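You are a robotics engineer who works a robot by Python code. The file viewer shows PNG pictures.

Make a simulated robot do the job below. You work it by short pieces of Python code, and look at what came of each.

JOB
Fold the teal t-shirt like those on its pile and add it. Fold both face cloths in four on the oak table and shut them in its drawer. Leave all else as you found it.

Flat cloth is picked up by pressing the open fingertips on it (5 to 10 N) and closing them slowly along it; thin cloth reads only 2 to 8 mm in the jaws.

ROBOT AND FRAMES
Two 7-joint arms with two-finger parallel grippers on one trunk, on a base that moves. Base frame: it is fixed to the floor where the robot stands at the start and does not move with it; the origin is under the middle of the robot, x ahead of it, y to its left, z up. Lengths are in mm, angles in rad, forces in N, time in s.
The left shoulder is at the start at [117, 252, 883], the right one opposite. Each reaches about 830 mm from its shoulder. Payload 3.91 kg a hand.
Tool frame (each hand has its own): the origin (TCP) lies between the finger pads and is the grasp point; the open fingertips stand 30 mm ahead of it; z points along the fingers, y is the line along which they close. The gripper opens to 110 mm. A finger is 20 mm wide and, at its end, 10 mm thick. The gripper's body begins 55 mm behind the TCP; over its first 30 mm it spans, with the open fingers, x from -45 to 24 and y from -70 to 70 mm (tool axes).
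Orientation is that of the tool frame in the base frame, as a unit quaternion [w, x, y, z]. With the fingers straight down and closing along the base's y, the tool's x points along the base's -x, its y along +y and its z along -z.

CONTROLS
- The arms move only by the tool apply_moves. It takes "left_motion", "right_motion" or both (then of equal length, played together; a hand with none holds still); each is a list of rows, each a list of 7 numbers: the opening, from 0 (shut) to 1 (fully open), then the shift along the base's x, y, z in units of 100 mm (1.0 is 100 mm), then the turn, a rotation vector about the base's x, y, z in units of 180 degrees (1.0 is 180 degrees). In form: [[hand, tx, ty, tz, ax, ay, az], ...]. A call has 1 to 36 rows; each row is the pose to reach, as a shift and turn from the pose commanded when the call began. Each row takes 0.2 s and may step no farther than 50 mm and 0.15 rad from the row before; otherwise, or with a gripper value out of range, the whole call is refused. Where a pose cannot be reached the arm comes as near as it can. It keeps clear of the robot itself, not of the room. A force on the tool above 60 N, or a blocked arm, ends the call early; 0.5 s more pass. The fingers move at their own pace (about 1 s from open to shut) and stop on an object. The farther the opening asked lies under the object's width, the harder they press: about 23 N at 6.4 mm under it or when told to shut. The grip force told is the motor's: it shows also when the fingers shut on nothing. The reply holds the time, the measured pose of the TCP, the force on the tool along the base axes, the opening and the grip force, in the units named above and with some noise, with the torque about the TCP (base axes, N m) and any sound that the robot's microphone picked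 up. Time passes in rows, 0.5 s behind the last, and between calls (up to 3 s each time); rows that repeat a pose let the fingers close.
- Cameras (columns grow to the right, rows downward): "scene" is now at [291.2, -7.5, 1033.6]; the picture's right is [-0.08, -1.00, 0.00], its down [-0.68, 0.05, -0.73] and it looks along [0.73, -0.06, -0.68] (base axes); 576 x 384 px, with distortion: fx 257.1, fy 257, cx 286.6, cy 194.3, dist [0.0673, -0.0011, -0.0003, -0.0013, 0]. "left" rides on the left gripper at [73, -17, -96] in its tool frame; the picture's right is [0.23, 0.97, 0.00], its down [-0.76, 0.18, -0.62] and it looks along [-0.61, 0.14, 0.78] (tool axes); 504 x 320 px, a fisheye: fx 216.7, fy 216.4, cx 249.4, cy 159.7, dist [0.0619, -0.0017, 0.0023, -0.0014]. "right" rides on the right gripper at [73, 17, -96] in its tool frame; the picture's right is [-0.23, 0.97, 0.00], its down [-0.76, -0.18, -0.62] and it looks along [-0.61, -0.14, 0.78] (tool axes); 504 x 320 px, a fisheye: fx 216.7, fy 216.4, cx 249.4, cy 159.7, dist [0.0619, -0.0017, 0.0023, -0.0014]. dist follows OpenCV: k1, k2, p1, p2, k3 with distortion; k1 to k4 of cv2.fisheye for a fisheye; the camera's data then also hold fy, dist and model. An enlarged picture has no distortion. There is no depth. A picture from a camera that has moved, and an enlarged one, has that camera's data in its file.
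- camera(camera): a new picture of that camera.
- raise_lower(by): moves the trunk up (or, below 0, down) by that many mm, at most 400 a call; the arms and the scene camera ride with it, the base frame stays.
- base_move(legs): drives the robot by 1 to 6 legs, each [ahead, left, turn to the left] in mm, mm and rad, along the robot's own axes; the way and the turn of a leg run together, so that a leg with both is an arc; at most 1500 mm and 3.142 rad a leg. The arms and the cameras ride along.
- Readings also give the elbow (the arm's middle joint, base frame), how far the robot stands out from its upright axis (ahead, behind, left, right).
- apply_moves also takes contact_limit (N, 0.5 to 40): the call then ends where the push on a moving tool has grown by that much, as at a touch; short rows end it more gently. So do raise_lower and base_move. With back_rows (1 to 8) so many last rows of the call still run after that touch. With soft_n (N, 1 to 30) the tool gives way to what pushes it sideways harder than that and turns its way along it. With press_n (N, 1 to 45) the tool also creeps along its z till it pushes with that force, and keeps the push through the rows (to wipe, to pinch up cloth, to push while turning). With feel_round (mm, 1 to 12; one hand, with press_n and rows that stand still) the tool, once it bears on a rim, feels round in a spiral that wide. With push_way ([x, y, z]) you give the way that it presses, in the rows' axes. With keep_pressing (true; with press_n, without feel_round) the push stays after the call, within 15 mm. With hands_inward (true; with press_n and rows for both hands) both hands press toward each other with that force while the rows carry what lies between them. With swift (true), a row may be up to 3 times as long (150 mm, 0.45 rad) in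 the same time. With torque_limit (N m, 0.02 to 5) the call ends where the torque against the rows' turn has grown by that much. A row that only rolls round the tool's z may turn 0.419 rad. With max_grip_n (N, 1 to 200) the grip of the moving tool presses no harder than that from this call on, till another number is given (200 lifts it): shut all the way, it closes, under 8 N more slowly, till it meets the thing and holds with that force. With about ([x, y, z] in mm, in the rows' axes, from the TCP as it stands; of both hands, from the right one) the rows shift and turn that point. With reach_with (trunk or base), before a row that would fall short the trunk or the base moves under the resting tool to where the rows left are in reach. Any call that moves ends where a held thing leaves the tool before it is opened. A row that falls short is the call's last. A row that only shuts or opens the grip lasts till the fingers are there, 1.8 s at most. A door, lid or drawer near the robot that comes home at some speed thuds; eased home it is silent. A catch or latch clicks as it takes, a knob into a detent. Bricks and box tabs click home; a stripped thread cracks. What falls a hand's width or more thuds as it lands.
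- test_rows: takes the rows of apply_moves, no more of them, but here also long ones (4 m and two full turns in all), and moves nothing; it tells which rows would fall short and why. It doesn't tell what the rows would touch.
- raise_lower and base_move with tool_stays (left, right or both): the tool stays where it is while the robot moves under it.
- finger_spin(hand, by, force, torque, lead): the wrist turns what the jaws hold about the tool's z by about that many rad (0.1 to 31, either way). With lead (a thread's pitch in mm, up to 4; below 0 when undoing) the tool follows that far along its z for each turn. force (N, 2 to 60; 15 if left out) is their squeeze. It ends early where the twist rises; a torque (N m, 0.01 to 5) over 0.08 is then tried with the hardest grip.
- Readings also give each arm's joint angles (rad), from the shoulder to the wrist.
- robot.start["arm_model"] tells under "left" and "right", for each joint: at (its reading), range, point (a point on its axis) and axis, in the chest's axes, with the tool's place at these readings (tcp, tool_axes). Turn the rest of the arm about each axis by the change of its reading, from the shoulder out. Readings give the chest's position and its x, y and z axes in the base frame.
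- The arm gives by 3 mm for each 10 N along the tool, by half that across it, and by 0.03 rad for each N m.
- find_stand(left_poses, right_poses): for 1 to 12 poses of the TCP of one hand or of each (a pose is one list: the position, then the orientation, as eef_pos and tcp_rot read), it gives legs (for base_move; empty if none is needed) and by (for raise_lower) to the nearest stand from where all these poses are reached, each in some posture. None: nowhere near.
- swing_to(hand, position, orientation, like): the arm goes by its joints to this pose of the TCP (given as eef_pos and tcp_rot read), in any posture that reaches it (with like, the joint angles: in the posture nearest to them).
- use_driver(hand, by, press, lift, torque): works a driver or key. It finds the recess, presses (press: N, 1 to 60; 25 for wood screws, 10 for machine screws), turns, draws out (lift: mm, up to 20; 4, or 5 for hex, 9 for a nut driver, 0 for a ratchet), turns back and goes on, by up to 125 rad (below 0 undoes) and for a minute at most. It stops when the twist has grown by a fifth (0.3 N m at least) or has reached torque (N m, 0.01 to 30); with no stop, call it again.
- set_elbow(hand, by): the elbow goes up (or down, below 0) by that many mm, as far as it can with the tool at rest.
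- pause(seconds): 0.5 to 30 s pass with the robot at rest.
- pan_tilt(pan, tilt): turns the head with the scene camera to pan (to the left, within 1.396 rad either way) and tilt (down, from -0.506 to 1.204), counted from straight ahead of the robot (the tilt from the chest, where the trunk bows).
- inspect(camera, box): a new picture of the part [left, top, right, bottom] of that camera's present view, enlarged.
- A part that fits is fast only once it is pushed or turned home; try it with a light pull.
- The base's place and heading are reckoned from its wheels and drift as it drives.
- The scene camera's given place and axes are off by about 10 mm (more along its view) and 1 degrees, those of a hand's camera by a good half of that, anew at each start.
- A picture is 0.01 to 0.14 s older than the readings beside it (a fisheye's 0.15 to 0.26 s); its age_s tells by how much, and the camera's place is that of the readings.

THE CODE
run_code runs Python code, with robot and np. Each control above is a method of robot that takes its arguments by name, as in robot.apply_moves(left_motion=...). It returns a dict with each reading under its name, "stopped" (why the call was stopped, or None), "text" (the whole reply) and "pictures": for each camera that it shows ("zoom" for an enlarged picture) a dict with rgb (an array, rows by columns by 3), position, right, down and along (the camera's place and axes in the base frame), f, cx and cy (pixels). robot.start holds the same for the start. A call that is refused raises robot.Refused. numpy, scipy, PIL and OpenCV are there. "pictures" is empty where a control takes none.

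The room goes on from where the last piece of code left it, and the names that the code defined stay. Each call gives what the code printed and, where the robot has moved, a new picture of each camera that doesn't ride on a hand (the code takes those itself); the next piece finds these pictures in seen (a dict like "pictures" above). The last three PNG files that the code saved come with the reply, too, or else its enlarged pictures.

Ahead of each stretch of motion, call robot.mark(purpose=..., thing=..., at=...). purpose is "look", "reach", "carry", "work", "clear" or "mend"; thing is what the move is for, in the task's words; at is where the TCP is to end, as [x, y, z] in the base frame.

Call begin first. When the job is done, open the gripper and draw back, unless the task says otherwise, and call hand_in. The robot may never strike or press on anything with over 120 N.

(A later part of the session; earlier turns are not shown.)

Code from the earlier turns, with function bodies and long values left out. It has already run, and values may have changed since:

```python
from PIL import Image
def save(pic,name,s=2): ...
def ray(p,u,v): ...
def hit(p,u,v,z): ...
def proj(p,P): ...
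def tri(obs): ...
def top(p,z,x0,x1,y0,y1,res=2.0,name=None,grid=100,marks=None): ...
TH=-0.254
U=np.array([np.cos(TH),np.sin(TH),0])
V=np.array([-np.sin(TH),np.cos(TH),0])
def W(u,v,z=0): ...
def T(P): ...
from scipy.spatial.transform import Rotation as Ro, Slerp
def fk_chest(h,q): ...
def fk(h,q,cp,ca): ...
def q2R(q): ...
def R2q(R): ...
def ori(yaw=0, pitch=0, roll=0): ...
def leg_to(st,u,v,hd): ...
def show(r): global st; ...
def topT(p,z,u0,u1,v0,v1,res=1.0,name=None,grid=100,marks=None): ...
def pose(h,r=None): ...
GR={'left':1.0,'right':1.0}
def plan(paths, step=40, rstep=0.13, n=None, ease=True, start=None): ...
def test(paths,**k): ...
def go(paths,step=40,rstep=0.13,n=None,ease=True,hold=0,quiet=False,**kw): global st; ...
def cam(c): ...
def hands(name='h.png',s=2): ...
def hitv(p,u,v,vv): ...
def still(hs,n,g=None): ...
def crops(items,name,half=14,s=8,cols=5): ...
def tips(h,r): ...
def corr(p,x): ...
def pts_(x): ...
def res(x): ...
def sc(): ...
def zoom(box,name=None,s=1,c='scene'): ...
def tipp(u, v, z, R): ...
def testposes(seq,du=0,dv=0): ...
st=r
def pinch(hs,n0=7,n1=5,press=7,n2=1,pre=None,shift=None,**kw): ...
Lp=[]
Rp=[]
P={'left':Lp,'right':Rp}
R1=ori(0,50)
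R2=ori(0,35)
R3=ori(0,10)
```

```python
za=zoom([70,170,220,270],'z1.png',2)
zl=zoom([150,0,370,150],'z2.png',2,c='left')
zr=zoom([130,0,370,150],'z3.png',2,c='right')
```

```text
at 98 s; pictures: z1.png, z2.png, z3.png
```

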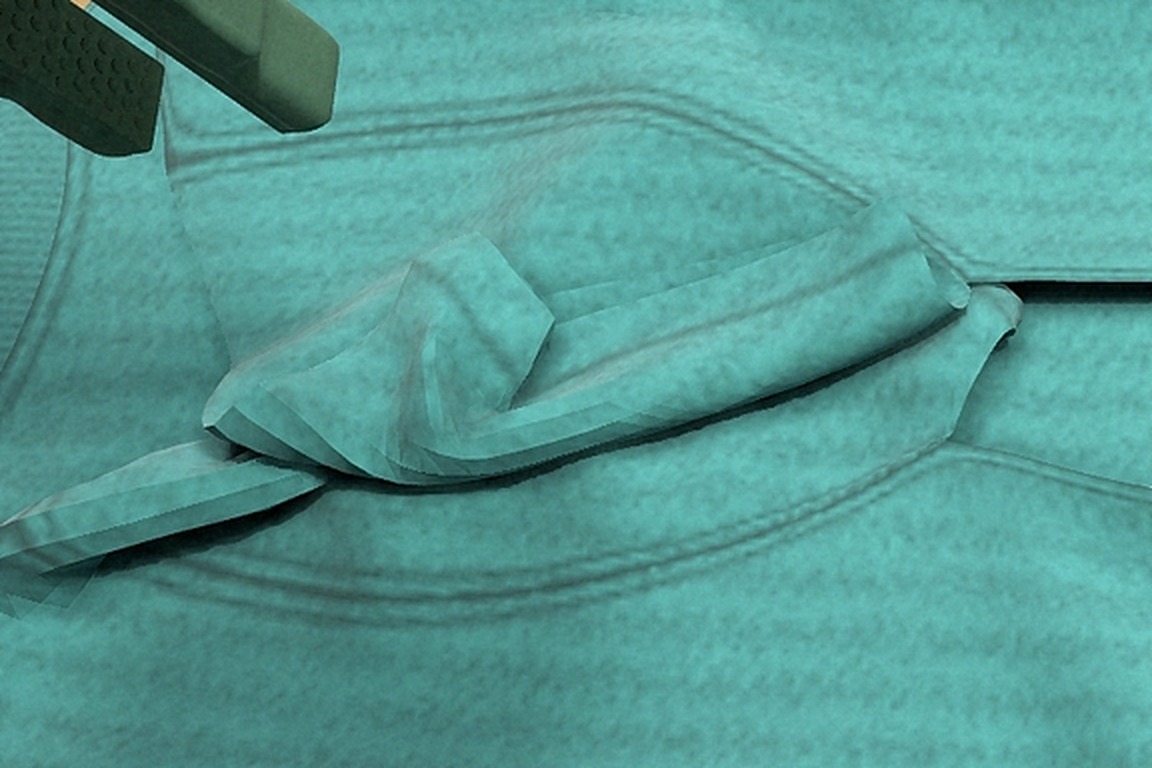

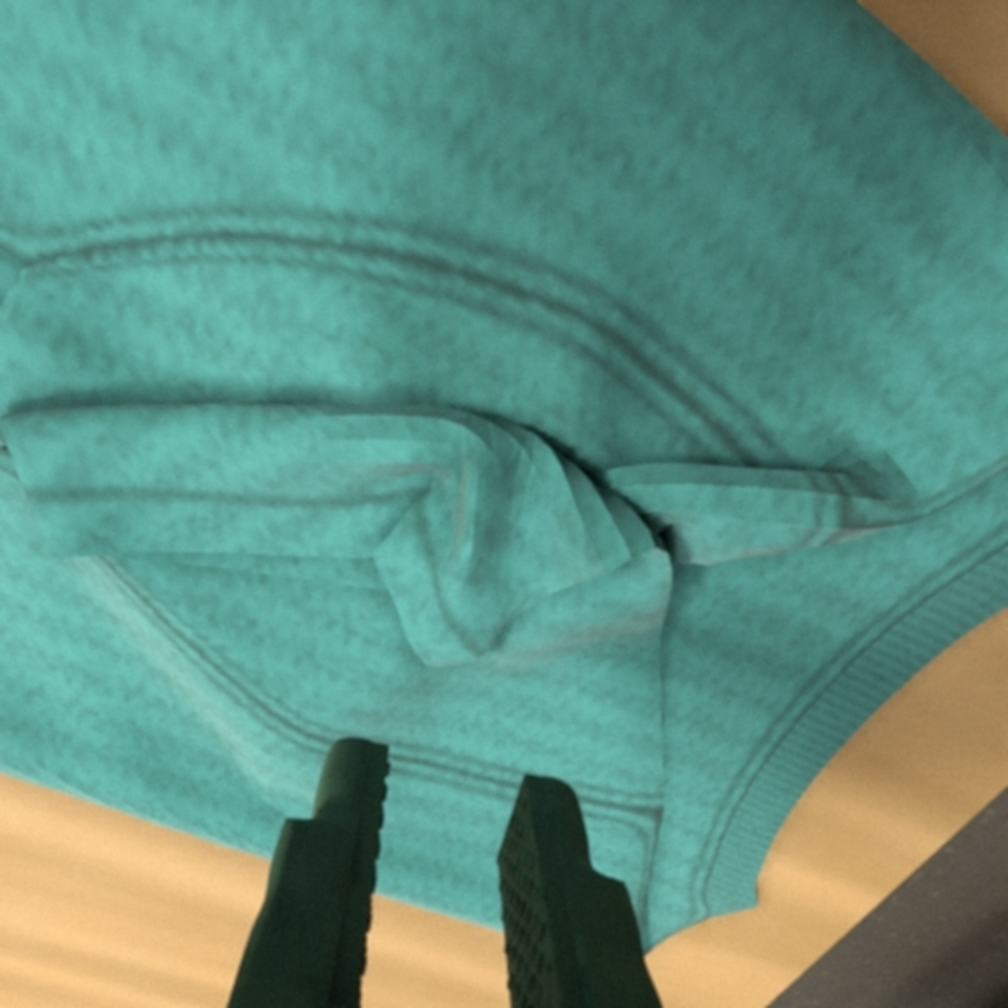

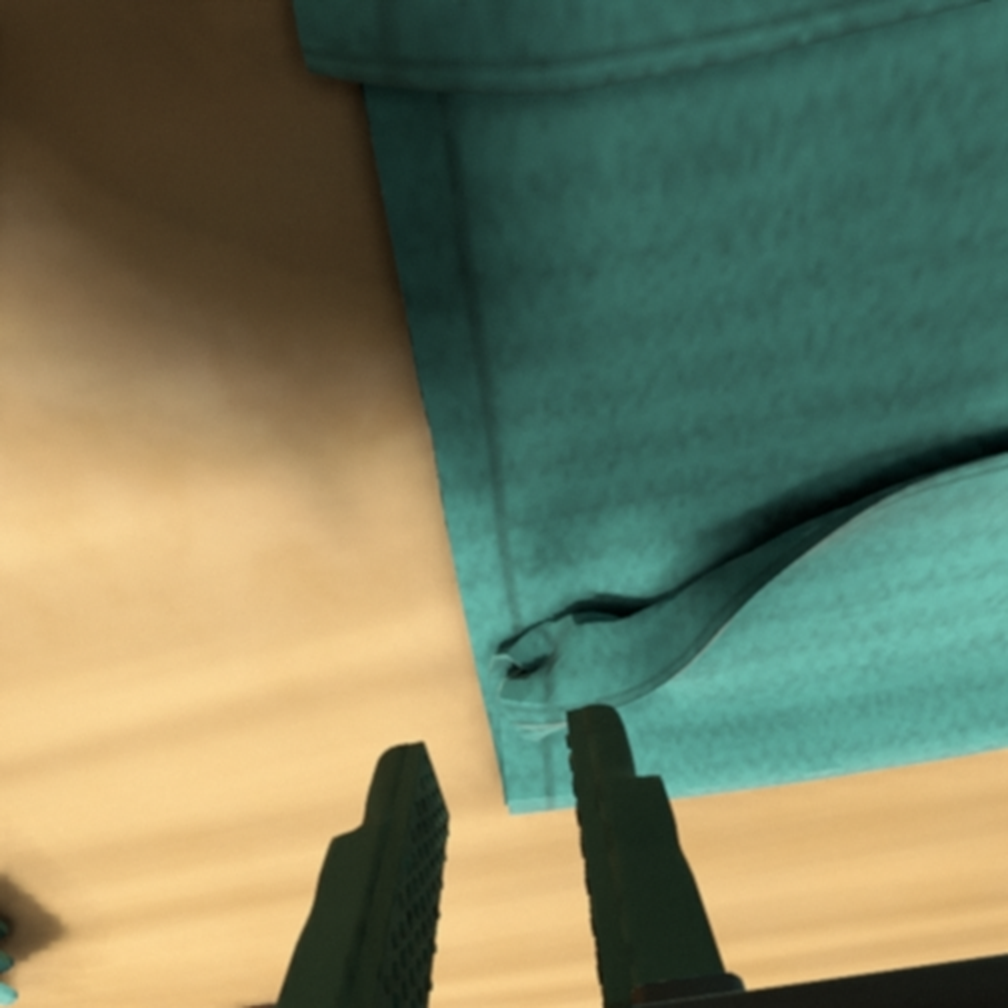

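```python
for n,a,b in (('tip',(478,233),(428,667)),('c2',(555,318),(376,552)),('left',(208,428),(668,552)),('seam',(172,160),(660,812)),('pit',(950,440),(22,268)),('cuffin',(880,198),(38,550))):
    X,e=tri([(za,a[0]/2,a[1]/2),(zl,b[0]/2,b[1]/2)]);print(n,T(X),e)
for px in ((510,812),(500,695),(560,710),(690,660),(900,485),(590,605),(305,65)): print(px,T(hit(zr,px[0]/2,px[1]/2,812)))
```

```text
tip [ 221.9 1114.6  828.6] [array([ 0.3, -2.3]), array([ 0.9, -1.8])]
c2 [ 199.2 1090.4  826.8] [array([ 0.2, -0.8]), array([ 0.4, -0.6])]
left [ 167.2 1157.1  834.7] [array([ 0.8, -0.9]), array([ 0.8, -0.6])]
seam [ 255.5 1219.6  801.8] [array([0. , 0.7]), array([-0.2,  0.5])]
pit [176.5 996.  811. ] [array([ 1. , -3.7]), array([ 1.4, -4.1])]
cuffin [ 226.1 1013.2  840.3] [array([ 0.1, -2.7]), array([ 0.7, -2.6])]
(510, 812) [314. 586. 812.]
(500, 695) [262.  594.1 812. ]
(560, 710) [272.5 611.8 812. ]
(690, 660) [263.8 653.8 812. ]
(900, 485) [224.6 707.7 812. ]
(590, 605) [238.3 626.  812. ]
(305, 65) [125.2 590.2 812. ]
at 98 s; pictures: none, as the robot has not moved
```

```python
robot.mark(purpose='work',thing='teal t-shirt',at=list(W(135,1125,850)))
R0=ori(10,0)
P={'left':[((245,1045,890),R0,0),((252,1036,853),R0,0)],'right':[((265,680,880),ori(0),0),((272,690,846),ori(0),0)]}
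r=go(P,step=32,quiet=True)
P={'left':[((195,1046,851),R0,0),((165,1082,850),R0,0),((135,1122,850),R0,0),((120,1135,900),R0,0)],
   'right':[((238,668,844),None,0),((228,630,843),None,0),((222,600,843),None,0),((200,590,890),None,0)]}
r=go(P,step=20)
za=zoom([10,130,440,320],'z1.png',2)
zb=zoom([70,170,220,270],'z2.png',2)
topT(sc(),808,-100,700,400,1400,1.0,'t.png');
```

```text
t 102.9 stop None base [-201.6  829.6] 0.004 chest z 1143.1 out [450.0, 290.0, 640.0, 580.0]
  left [ 119.5 1134.7  899.8] F [-0.2, 0.0, 0.4] w 0.0 g 18.0 elb [ -36.3 1397.9 1132.9] q [2.11, 1.35, -1.82, 2.48, -1.72, 1.44, -1.83]
  right [200.5 589.4 889.8] F [-0.1, -0.4, -0.1] w 0.0 g 17.8 elb [  63.6  312.2 1079. ] q [1.75, 1.0, -1.42, 2.22, 1.38, -1.58, 1.21]
  >> ["left joints allow a turn about the tool's z of: [1.047, -4.712]", "right joints allow a turn about the tool's z of: [1.745, -4.189]"]
at 103 s; pictures: scene, z1.png, z2.png, t.png
```

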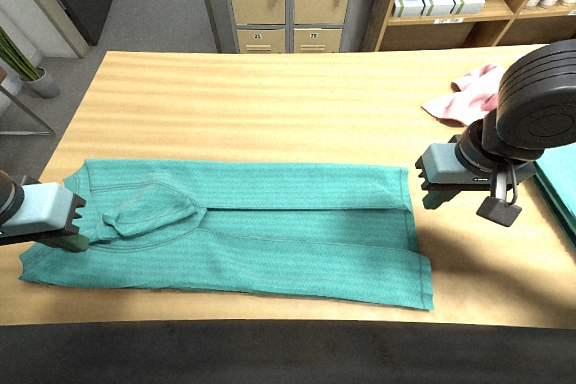

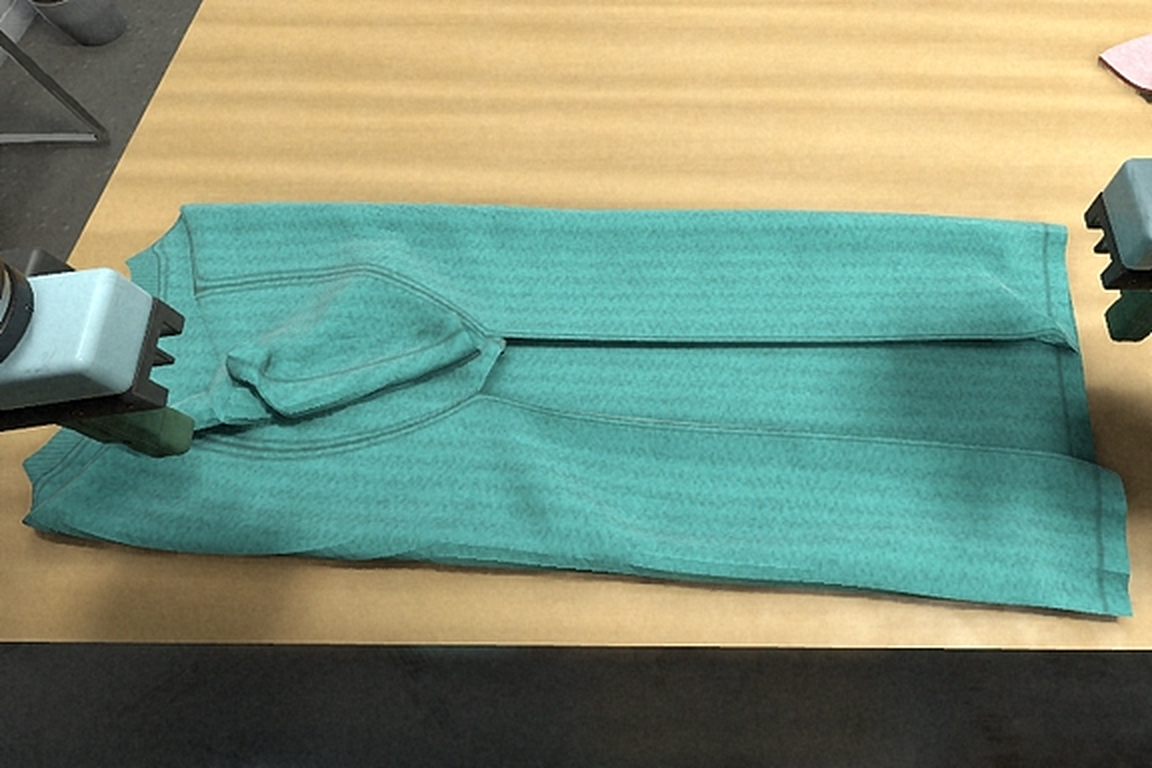

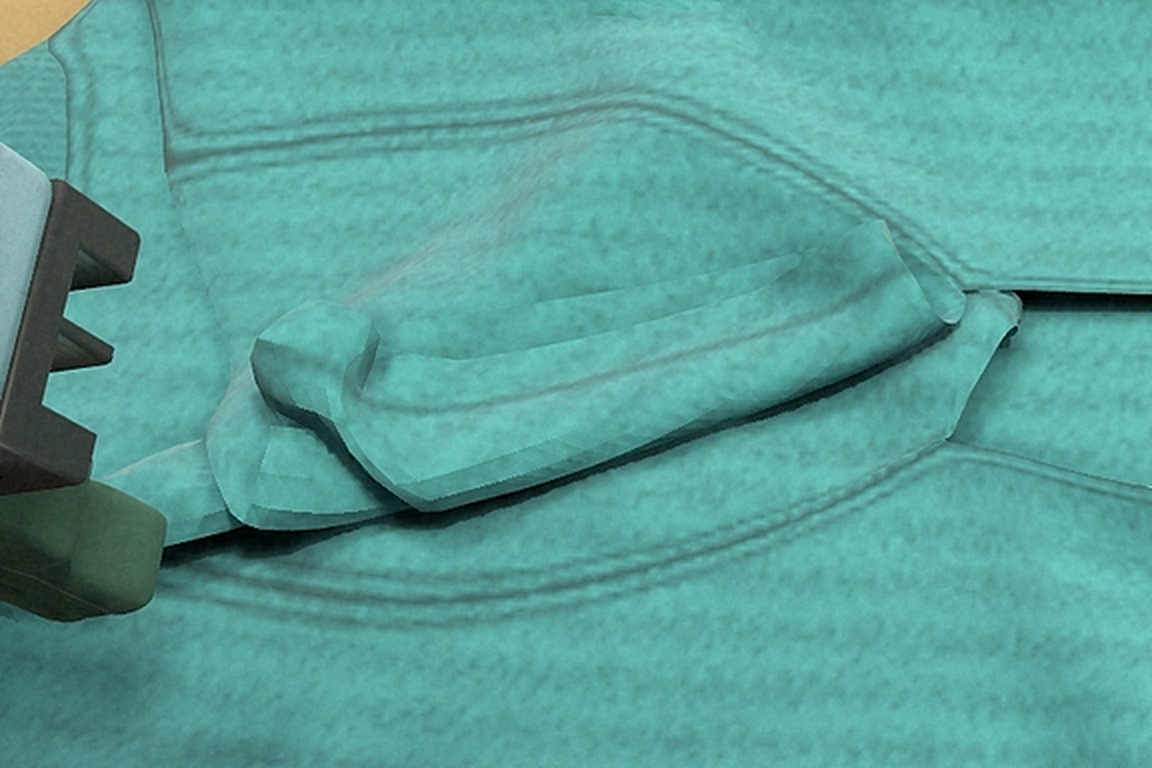

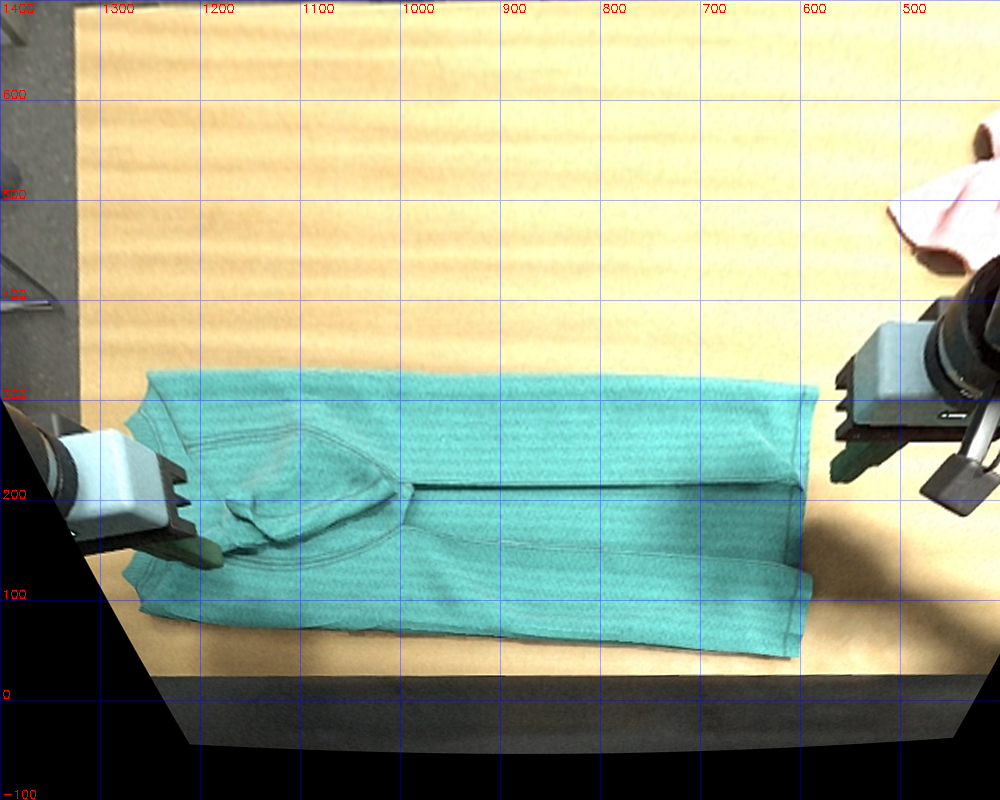

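```python
zl=zoom([170,60,370,200],'z2.png',2,c='left')
```

```text
at 103 s; pictures: z2.png
```

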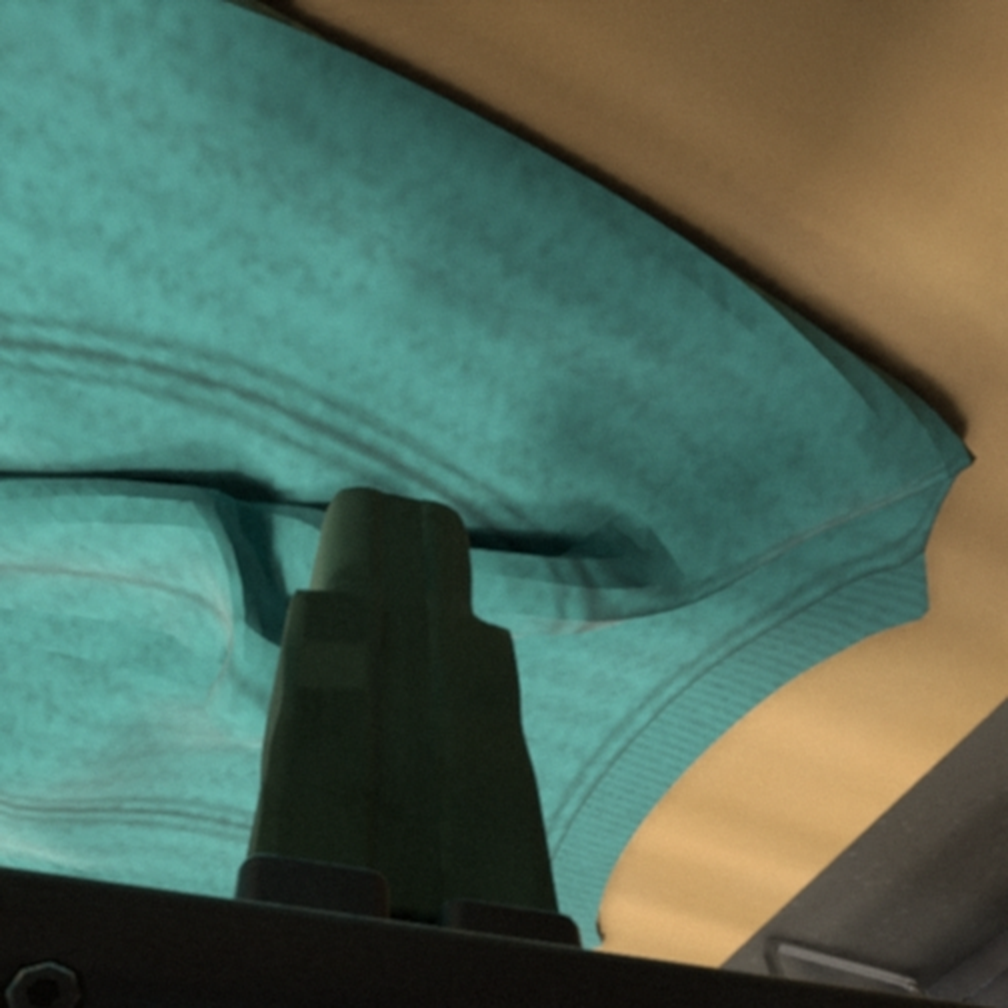

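```python
for z in (830,845): print(T(hit(zb,310/2,345/2,z)))
X,e=tri([(zb,430/2,510/2),(zl,215/2,492/2)]);print(T(X),e)
robot.mark(purpose='reach',thing='teal t-shirt',at=list(W(180,1132,856)))
r=go({'left':[((172,1132,892),ori(5),46)]},step=25,quiet=True)
zl=zoom([170,60,370,200],'z2.png',2,c='left')
```

```text
[ 189.7 1144.2  830. ]
[ 182.9 1133.1  845. ]
[ 153.4 1111.1  818. ] [array([0. , 0.2]), array([0. , 0.3])]
at 104 s; pictures: scene, z2.png
```

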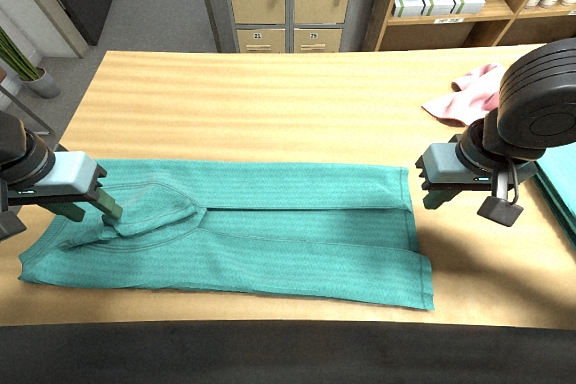

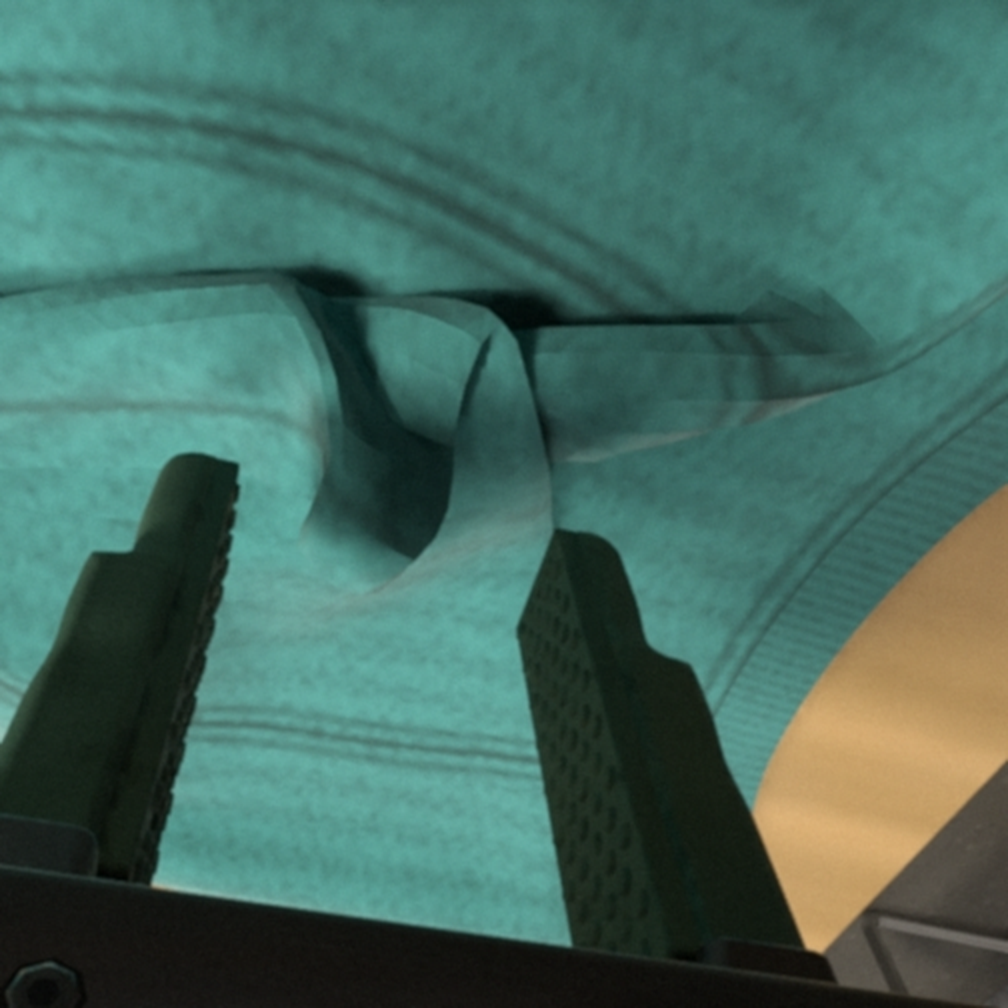

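```python
X,e=tri([(zb,255/2,365/2),(zl,415/2,560/2)]);print(T(X),e)
r=go({'left':[((181,1131,860),ori(5),44)]},step=20,quiet=True)
r=go({'left':[(None,None,0)]},n=1,ease=False)
robot.mark(purpose='work',thing='teal t-shirt',at=list(W(122,1118,852)))
P={'left':[((165,1128,868),ori(3,-4),0),((135,1120,864),ori(0,-10),0),((116,1114,850),ori(0,-14),0)]}
test(P,step=18)
r=go(P,step=18)
zb=zoom([40,170,220,290],'z2.png',2)
```

```text
[ 177.6 1140.   852.6] [array([-1.7, -6.4]), array([ 0.5, -9. ])]
t 105.9 stop None base [-201.5  829.6] 0.004 chest z 1142.0 out [450.0, 290.0, 620.0, 580.0]
  left [ 180.8 1130.5  860.2] F [-0.4, 0.5, 0.3] w 3.1 g 22.7 elb [  14.6 1376.8 1128.9] q [2.08, 1.18, -1.91, 2.25, -1.76, 1.34, -1.97]
  right [200.3 589.5 889.8] F [-0.2, -0.2, -0.2] w 0.0 g 18.3 elb [  63.7  312.2 1077.9] q [1.75, 1.0, -1.42, 2.22, 1.39, -1.59, 1.21]
  >> ["left joints allow a turn about the tool's z of: [1.047, -4.887]"]
rows 5
every row is in reach
t 107.5 stop None base [-201.5  829.6] 0.004 chest z 1142.0 out [450.0, 290.0, 620.0, 580.0]
  left [ 115.3 1113.8  850.1] F [-0.1, -0.2, 0.1] w 3.1 g 22.9 elb [  19.3 1375.1 1120. ] q [2.02, 1.17, -1.91, 2.31, -1.6, 1.41, -2.01]
  right [200.4 589.5 889.9] F [-0.2, -0.3, -0.2] w 0.0 g 18.5 elb [  63.7  312.2 1077.9] q [1.75, 1.0, -1.42, 2.22, 1.39, -1.59, 1.21]
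  >> ["left joints allow a turn about the tool's z of: [0.873, -4.887]"]
at 108 s; pictures: scene, z2.png
```

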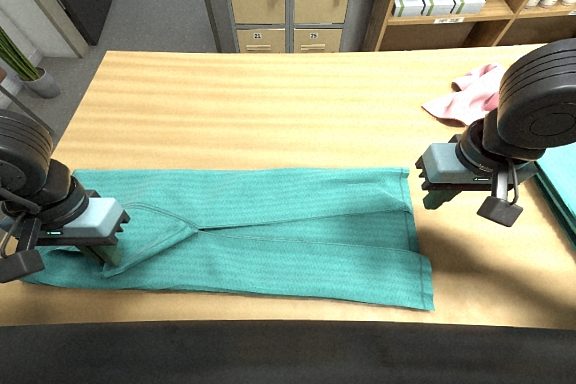

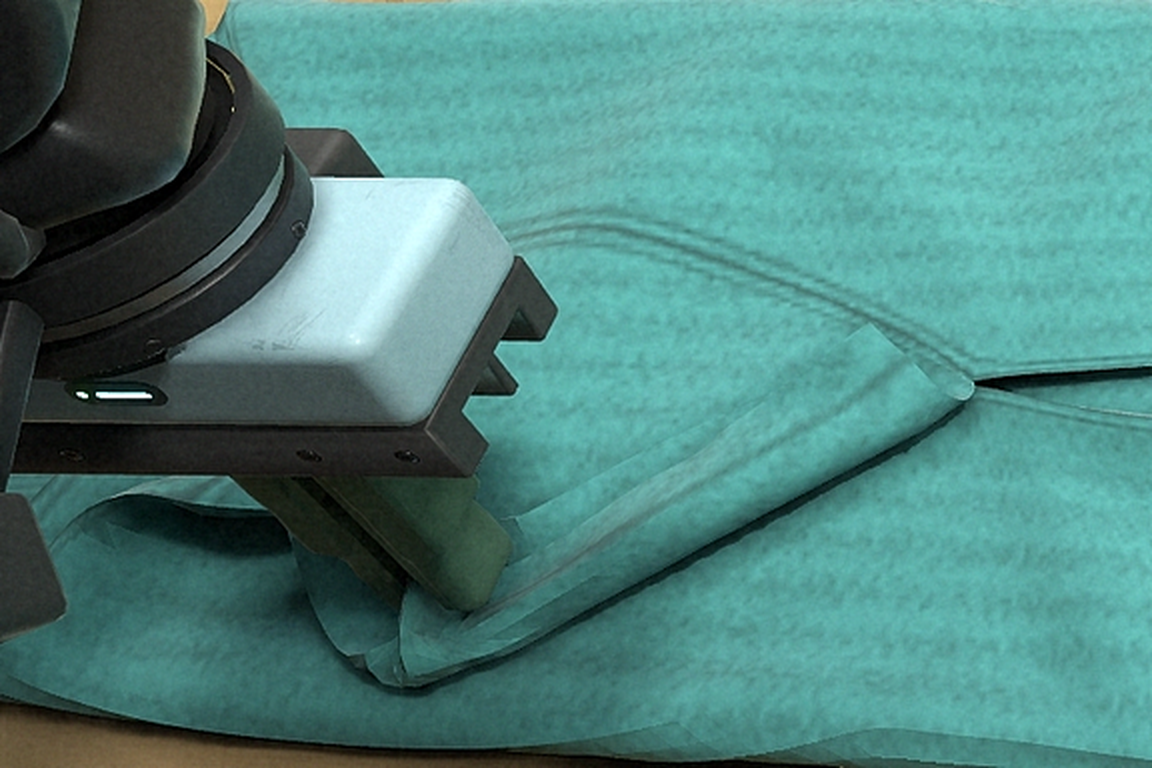

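```python
def tp(u,v,z,yaw,pit,g=0): R=ori(yaw,pit);return (tipp(u,v,z,R),R,g)
P={'left':[tp(175,1114,910,0,-5),tp(280,1114,975,0,0),tp(370,1114,975,0,8),tp(440,1114,925,0,15),tp(375,1114,950,0,12),tp(290,1115,940,0,12),tp(220,1116,885,0,14),tp(184,1117,832,0,15)]}
test(P,step=34)
robot.mark(purpose='mend',thing='teal t-shirt',at=list(W(176,1117,860)))
r=go(P,step=34)
za=zoom([10,130,440,320],'z1.png',2)
topT(sc(),806,-100,700,400,1400,1.0,'t.png');
```

```text
rows 26
every row is in reach
t 114.9 stop None base [-201.5  829.6] 0.004 chest z 1143.6 out [450.0, 290.0, 630.0, 580.0]
  left [ 176.4 1117.4  860.4] F [-0.7, 0.6, -0.3] w 3.1 g 23.1 elb [  -4.2 1386.4 1120. ] q [2.0, 1.24, -1.89, 2.42, -2.1, 1.26, -1.87]
  right [200.4 589.6 889.9] F [-0.1, 0.0, -0.2] w 0.0 g 18.3 elb [  63.7  312.1 1081.9] q [1.76, 1.0, -1.44, 2.22, 1.39, -1.58, 1.21]
  >> ["left joints allow a turn about the tool's z of: [1.222, -4.887]"]
at 115 s; pictures: scene, z1.png, t.png
```

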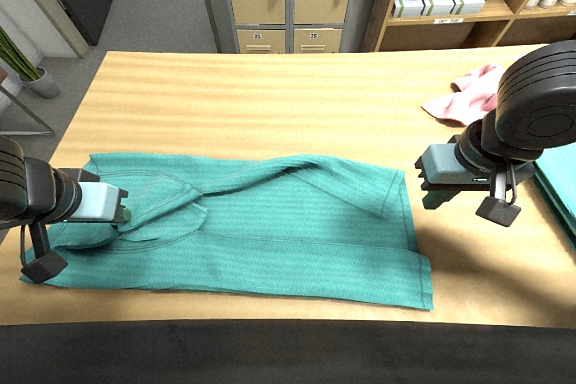

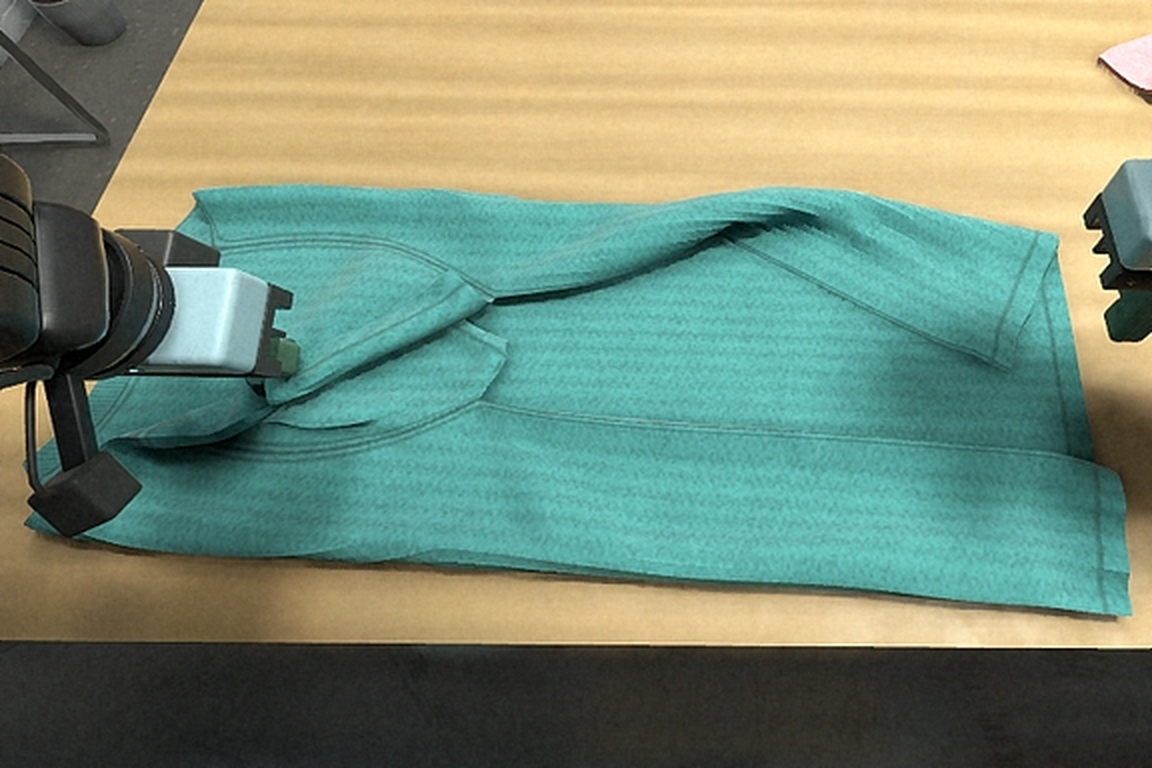

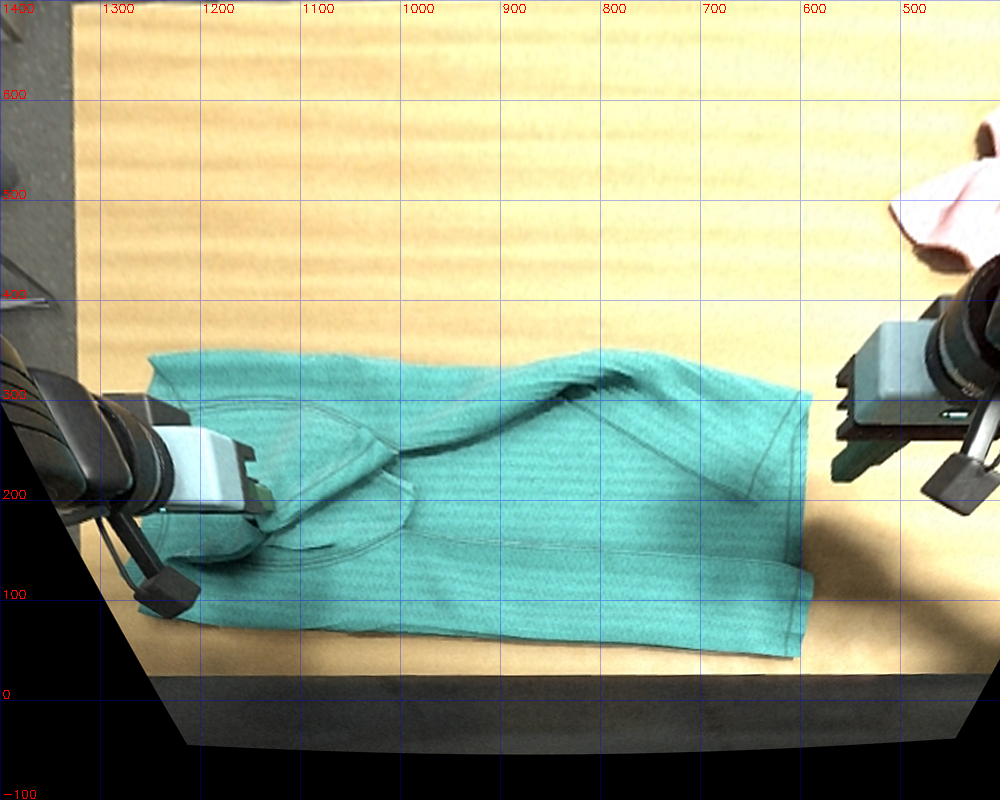

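```python
robot.mark(purpose='mend',thing='teal t-shirt',at=list(W(205,614,836)))
r=go({'left':[tp(182,1117,822,0,15),tp(182,1117,818,0,15)],'right':[((222,648,872),ori(-15),0),((225,656,842),ori(-15),0)]},step=25,quiet=True)
r=robot.apply_moves(**still(['left'],6),press_n=4,keep_pressing=True);show(r)
rows=[[0,0,0,0,0,0,0]]*5
for f in (0.1,0.28,0.5,0.72,0.9,1.0):
    a=np.radians(140+26*f);p=np.array([303+102*np.cos(a),590+102*np.sin(a)])-[224.9,655.6]
    rows.append([0]+((p[0]*U+p[1]*V)/100).tolist()+[0,0,26*f/180])
r=robot.apply_moves(right_motion=rows,press_n=2);show(r)
za=zoom([10,130,440,320],'z1.png',2)
topT(sc(),806,-100,700,400,1400,1.0,'t.png');
```

```text
t 118.4 stop None base [-201.5  829.6] 0.004 chest z 1143.6 out [470.0, 290.0, 620.0, 530.0]
  left [ 175.6 1117.   844.8] F [-0.8, 0.2, 1.1] w 3.1 g 23.2 elb [  -1.7 1384.  1117. ] q [1.99, 1.23, -1.94, 2.41, -2.17, 1.23, -1.84]
  right [224.6 656.2 841.8] F [-0.2, -0.2, -0.2] w 0.0 g 17.9 elb [ 112.1  369.1 1044.1] q [1.68, 0.76, -1.47, 2.05, 1.27, -1.56, 1.55]
  >> ["left joints allow a turn about the tool's z of: [1.222, -4.887]"]
t 120.9 stop None base [-201.6  829.6] 0.004 chest z 1143.6 out [450.0, 290.0, 620.0, 560.0]
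  left [ 175.4 1116.6  843.1] F [-0.9, 0.3, 2.8] w 3.1 g 22.8 elb [  -0.7 1384.3 1116. ] q [1.98, 1.23, -1.94, 2.41, -2.17, 1.23, -1.84]
  right [203.8 615.9 835. ] F [0.5, 1.3, 2.1] w 0.0 g 18.4 elb [  81.9  334.5 1053.1] q [1.67, 0.9, -1.5, 2.14, 1.26, -1.51, 1.06]
  >> ["right joints allow a turn about the tool's z of: [1.92, -4.014]"]
at 121 s; pictures: scene, z1.png, t.png
```

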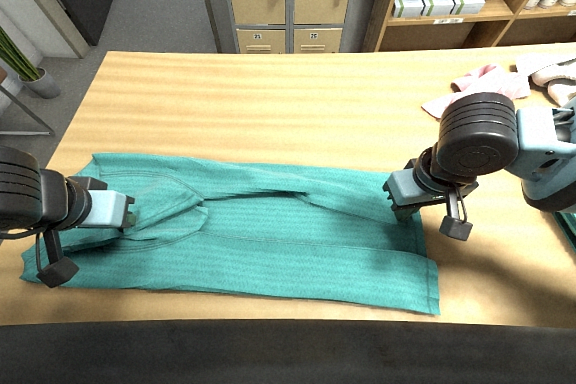

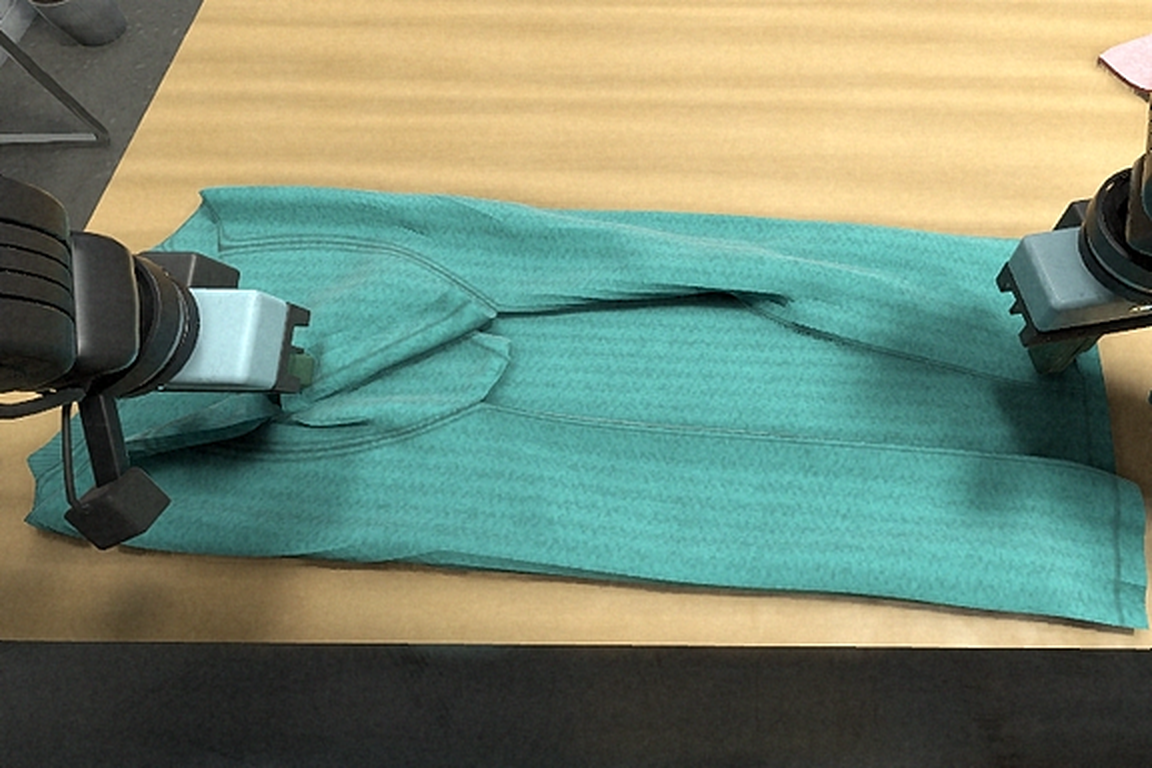

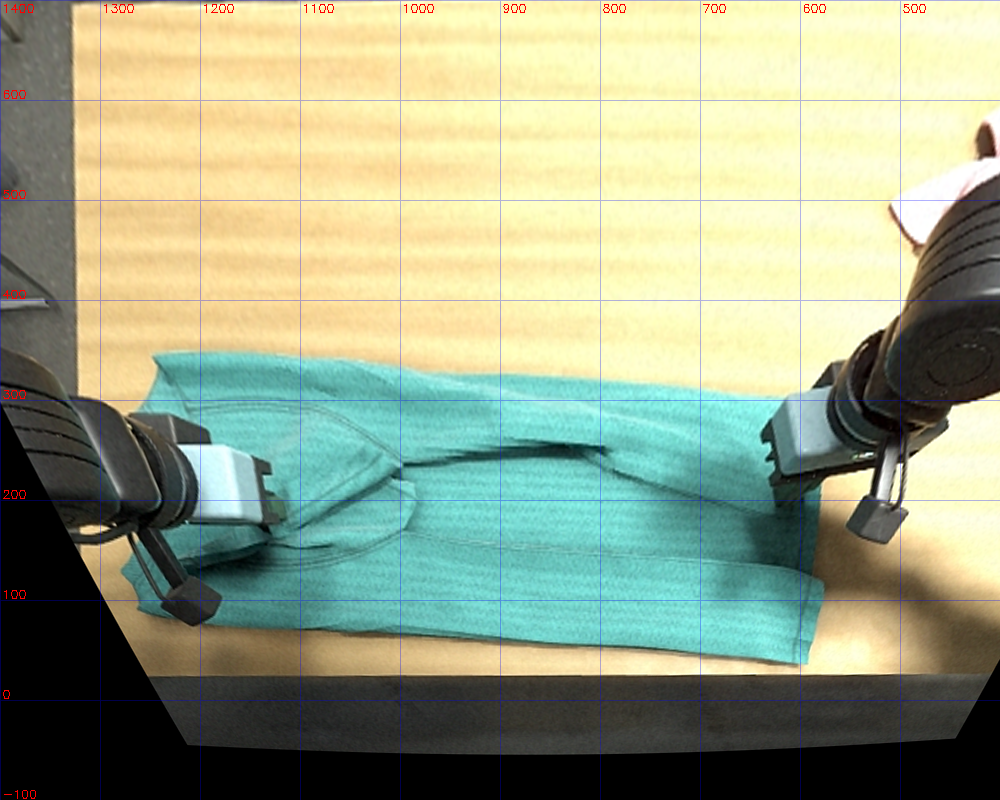

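```python
robot.mark(purpose='clear',thing='teal t-shirt',at=list(W(230,1060,930)))
r=go({'left':[tp(181,1117,822,0,15,22)],'right':[((204,616,850),None,0)]},n=2,ease=False,quiet=True)
r=go({'left':[tp(176,1115,850,0,12,24),((235,1085,935),ori(45),34)],'right':[((200,620,885),ori(12),14),((185,660,925),ori(20),34)]},step=32)
za=zoom([10,130,460,330],'z1.png',2)
sB=sc();topT(sB,806,-100,700,400,1400,1.0,'t.png');
```

```text
t 124.5 stop None base [-201.6  829.6] 0.004 chest z 1143.2 out [490.0, 290.0, 580.0, 540.0]
  left [ 234.7 1083.9  935.8] F [-0.2, 0.1, -0.1] w 35.2 g 0.1 elb [  68.1 1342.3 1152. ] q [2.15, 0.99, -1.73, 2.1, -1.56, 1.48, -1.26]
  right [184.9 661.  924.8] F [-0.2, -0.4, -0.3] w 34.1 g 0.1 elb [ 117.1  361.  1085.9] q [1.84, 0.79, -1.41, 2.24, 1.47, -1.67, 1.09]
  >> ["left joints allow a turn about the tool's z of: [1.745, -4.189]", "right joints allow a turn about the tool's z of: [1.92, -4.014]"]
at 125 s; pictures: scene, z1.png, t.png
```

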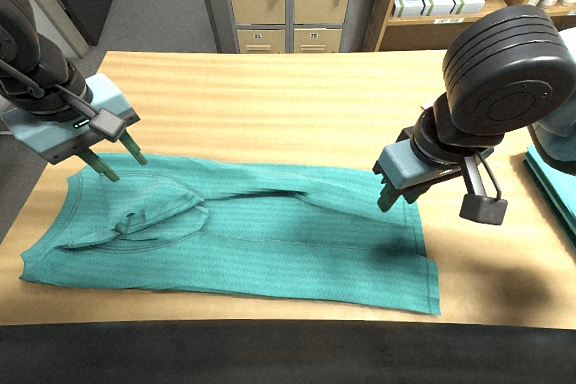

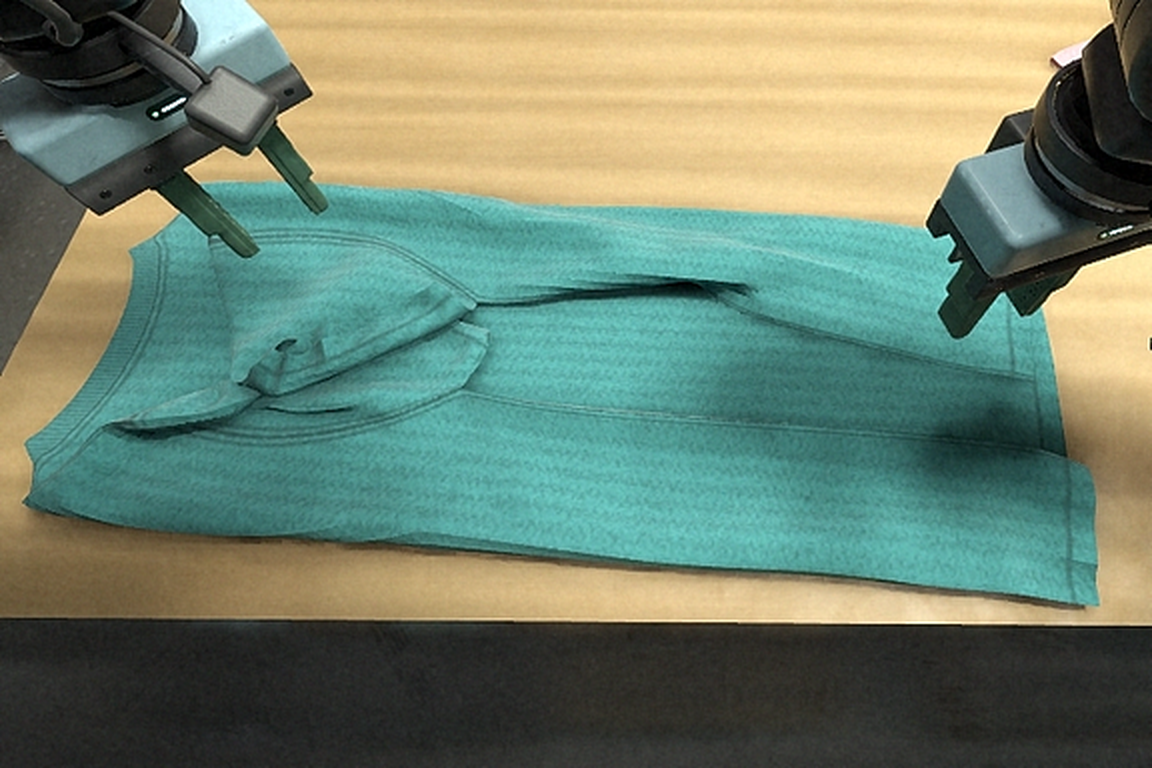

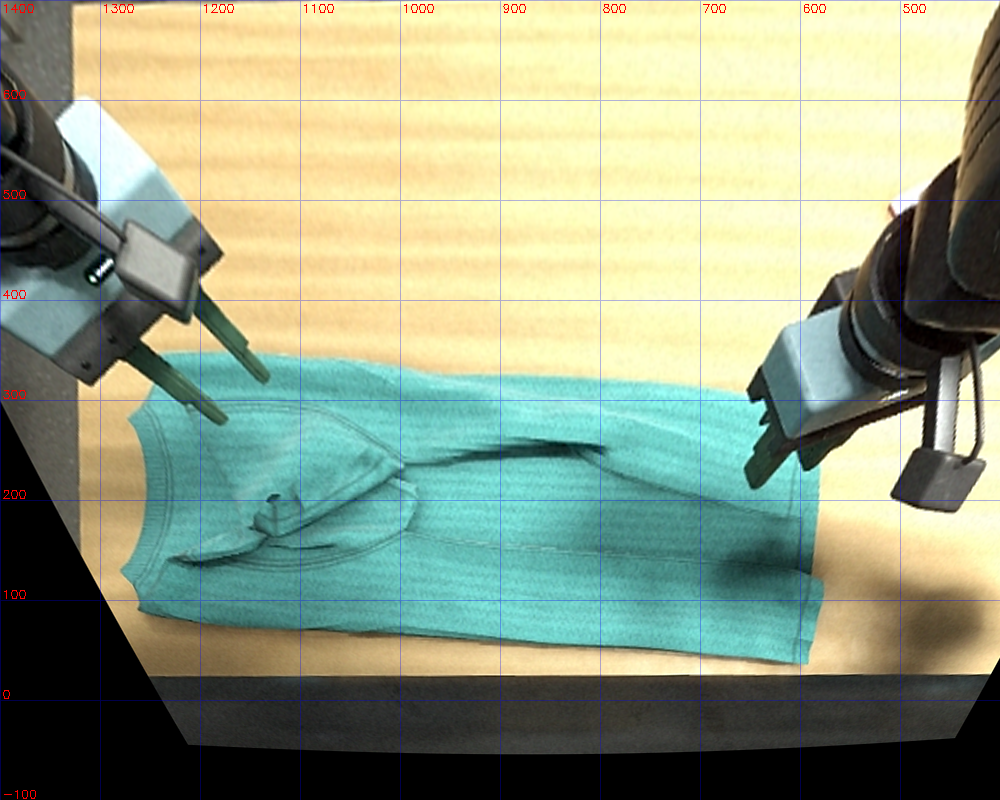

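```python
def testat(stand,seq,op=0.3):
    x,y,h=st['robot x, y, heading'];g=W(stand[0],stand[1]);hd=TH+np.radians(stand[2])
    Rz=Ro.from_rotvec([0,0,h-hd]).as_matrix();o={}
    for hh,wp in seq.items():
        p0,R0=pose(hh);rows=[]
        for p,R,*_ in wp:
            pw=Rz@(W(*p)-g)+np.array([x,y,0])
            rows.append([op]+((pw-p0)/100).tolist()+(Ro.from_matrix(Rz@R@R0.T).as_rotvec()/np.pi).tolist())
        o[hh+'_motion']=rows
    print(stand,robot.test_rows(**o)['text'])
for yl in (176,-4):
  for stand in ((-270,925,-38),(-250,925,-30),(-280,925,-45)):
    RL=ori(yl);RR=ori(-4)
    print(yl,end=' ')
    testat(stand,{'left':[((290,850,930),ori(yl/2)),((268,605,900),RL),((268,605,830),RL),((268,620,1060),RL),((276,730,950),RL),((284,840,845),RL)],
       'right':[((80,600,930),RR),((70,612,900),RR),((70,612,830),RR),((70,630,1060),RR),((78,740,950),RR),((86,850,845),RR)]})
```

```text
176 (-270, 925, -38) every row is in reach
176 (-250, 925, -30) every row is in reach
176 (-280, 925, -45) right hand would fall short: row 6 (row 6: the arm would meet the robot's body; short by 48.0 mm and 0.0 rad; no clear posture reaches the last pose from here; it does with the base 71.0 mm ahead and 71.0 to the left; it does with the tool turned by [0.244, -0.087, 0.0] rad about the base axes; with reach_with the robot looks for a place from which the rows are in reach)
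-4 (-270, 925, -38) every row is in reach
-4 (-250, 925, -30) every row is in reach
-4 (-280, 925, -45) right hand would fall short: row 6 (row 6: the arm would meet the robot's body; short by 48.0 mm and 0.0 rad; no clear posture reaches the last pose from here; it does with the base 71.0 mm ahead and 71.0 to the left; it does with the tool turned by [0.244, -0.087, 0.0] rad about the base axes; with reach_with the robot looks for a place from which the rows are in reach)
at 125 s; pictures: scene
```

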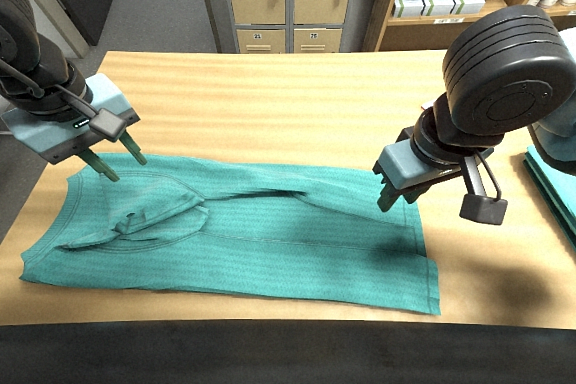

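```python
robot.mark(purpose='reach',thing='teal t-shirt',at=list(W(268,607,880)))
r=robot.base_move(legs=[leg_to(st,-270,925,np.radians(-38))]);show(r)
P={'left':[((265,730,925),ori(95),34),((266,612,885),ori(176),36)],'right':[((10,590,910),ori(-10),34),((72,614,885),ori(-4),36)]}
test(P)
r=go(P)
l,r_=hands()
s=sc();topT(s,806,-100,700,400,1400,1.0,'t.png');
a=topT(l,806,0,350,480,760,0.5,grid=50);b=topT(r_,806,0,350,480,760,0.5,grid=50)
Image.fromarray(np.hstack([a,b])).save('t2.png')
```

```text
t 126.8 stop None base [-267.7  928.1] -0.676 chest z 1143.2 out [490.0, 290.0, 580.0, 540.0]
  left [233.  848.5 935.2] F [-0.1, 0.1, -0.3] w 35.2 g 0.0 elb [ 265.6 1154.9 1152. ] q [2.15, 0.99, -1.73, 2.1, -1.56, 1.48, -1.26]
  right [-72.  550.5 924.3] F [-0.3, 0.0, -0.4] w 34.1 g 0.1 elb [-313.8  360.9 1086.1] q [1.84, 0.79, -1.41, 2.24, 1.47, -1.67, 1.09]
rows 28
every row is in reach
t 132.8 stop None base [-267.8  928.3] -0.676 chest z 1142.1 out [690.0, 290.0, 380.0, 390.0]
  left [265.9 611.3 885.2] F [-0.1, 0.3, -0.1] w 35.2 g 0.1 elb [ 231.9  913.7 1122.1] q [2.02, 0.25, -1.73, 1.13, -1.52, 1.42, 1.49]
  right [ 72.  614.3 885. ] F [-0.3, 0.2, -0.1] w 34.1 g 0.1 elb [-173.   427.3 1066.9] q [1.83, 0.31, -1.49, 1.75, 1.38, -1.62, 0.82]
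  >> ["left joints allow a turn about the tool's z of: [4.363, -1.571]", "right joints allow a turn about the tool's z of: [2.269, -3.84]"]
at 133 s; pictures: scene, h.png, t.png, t2.png
```

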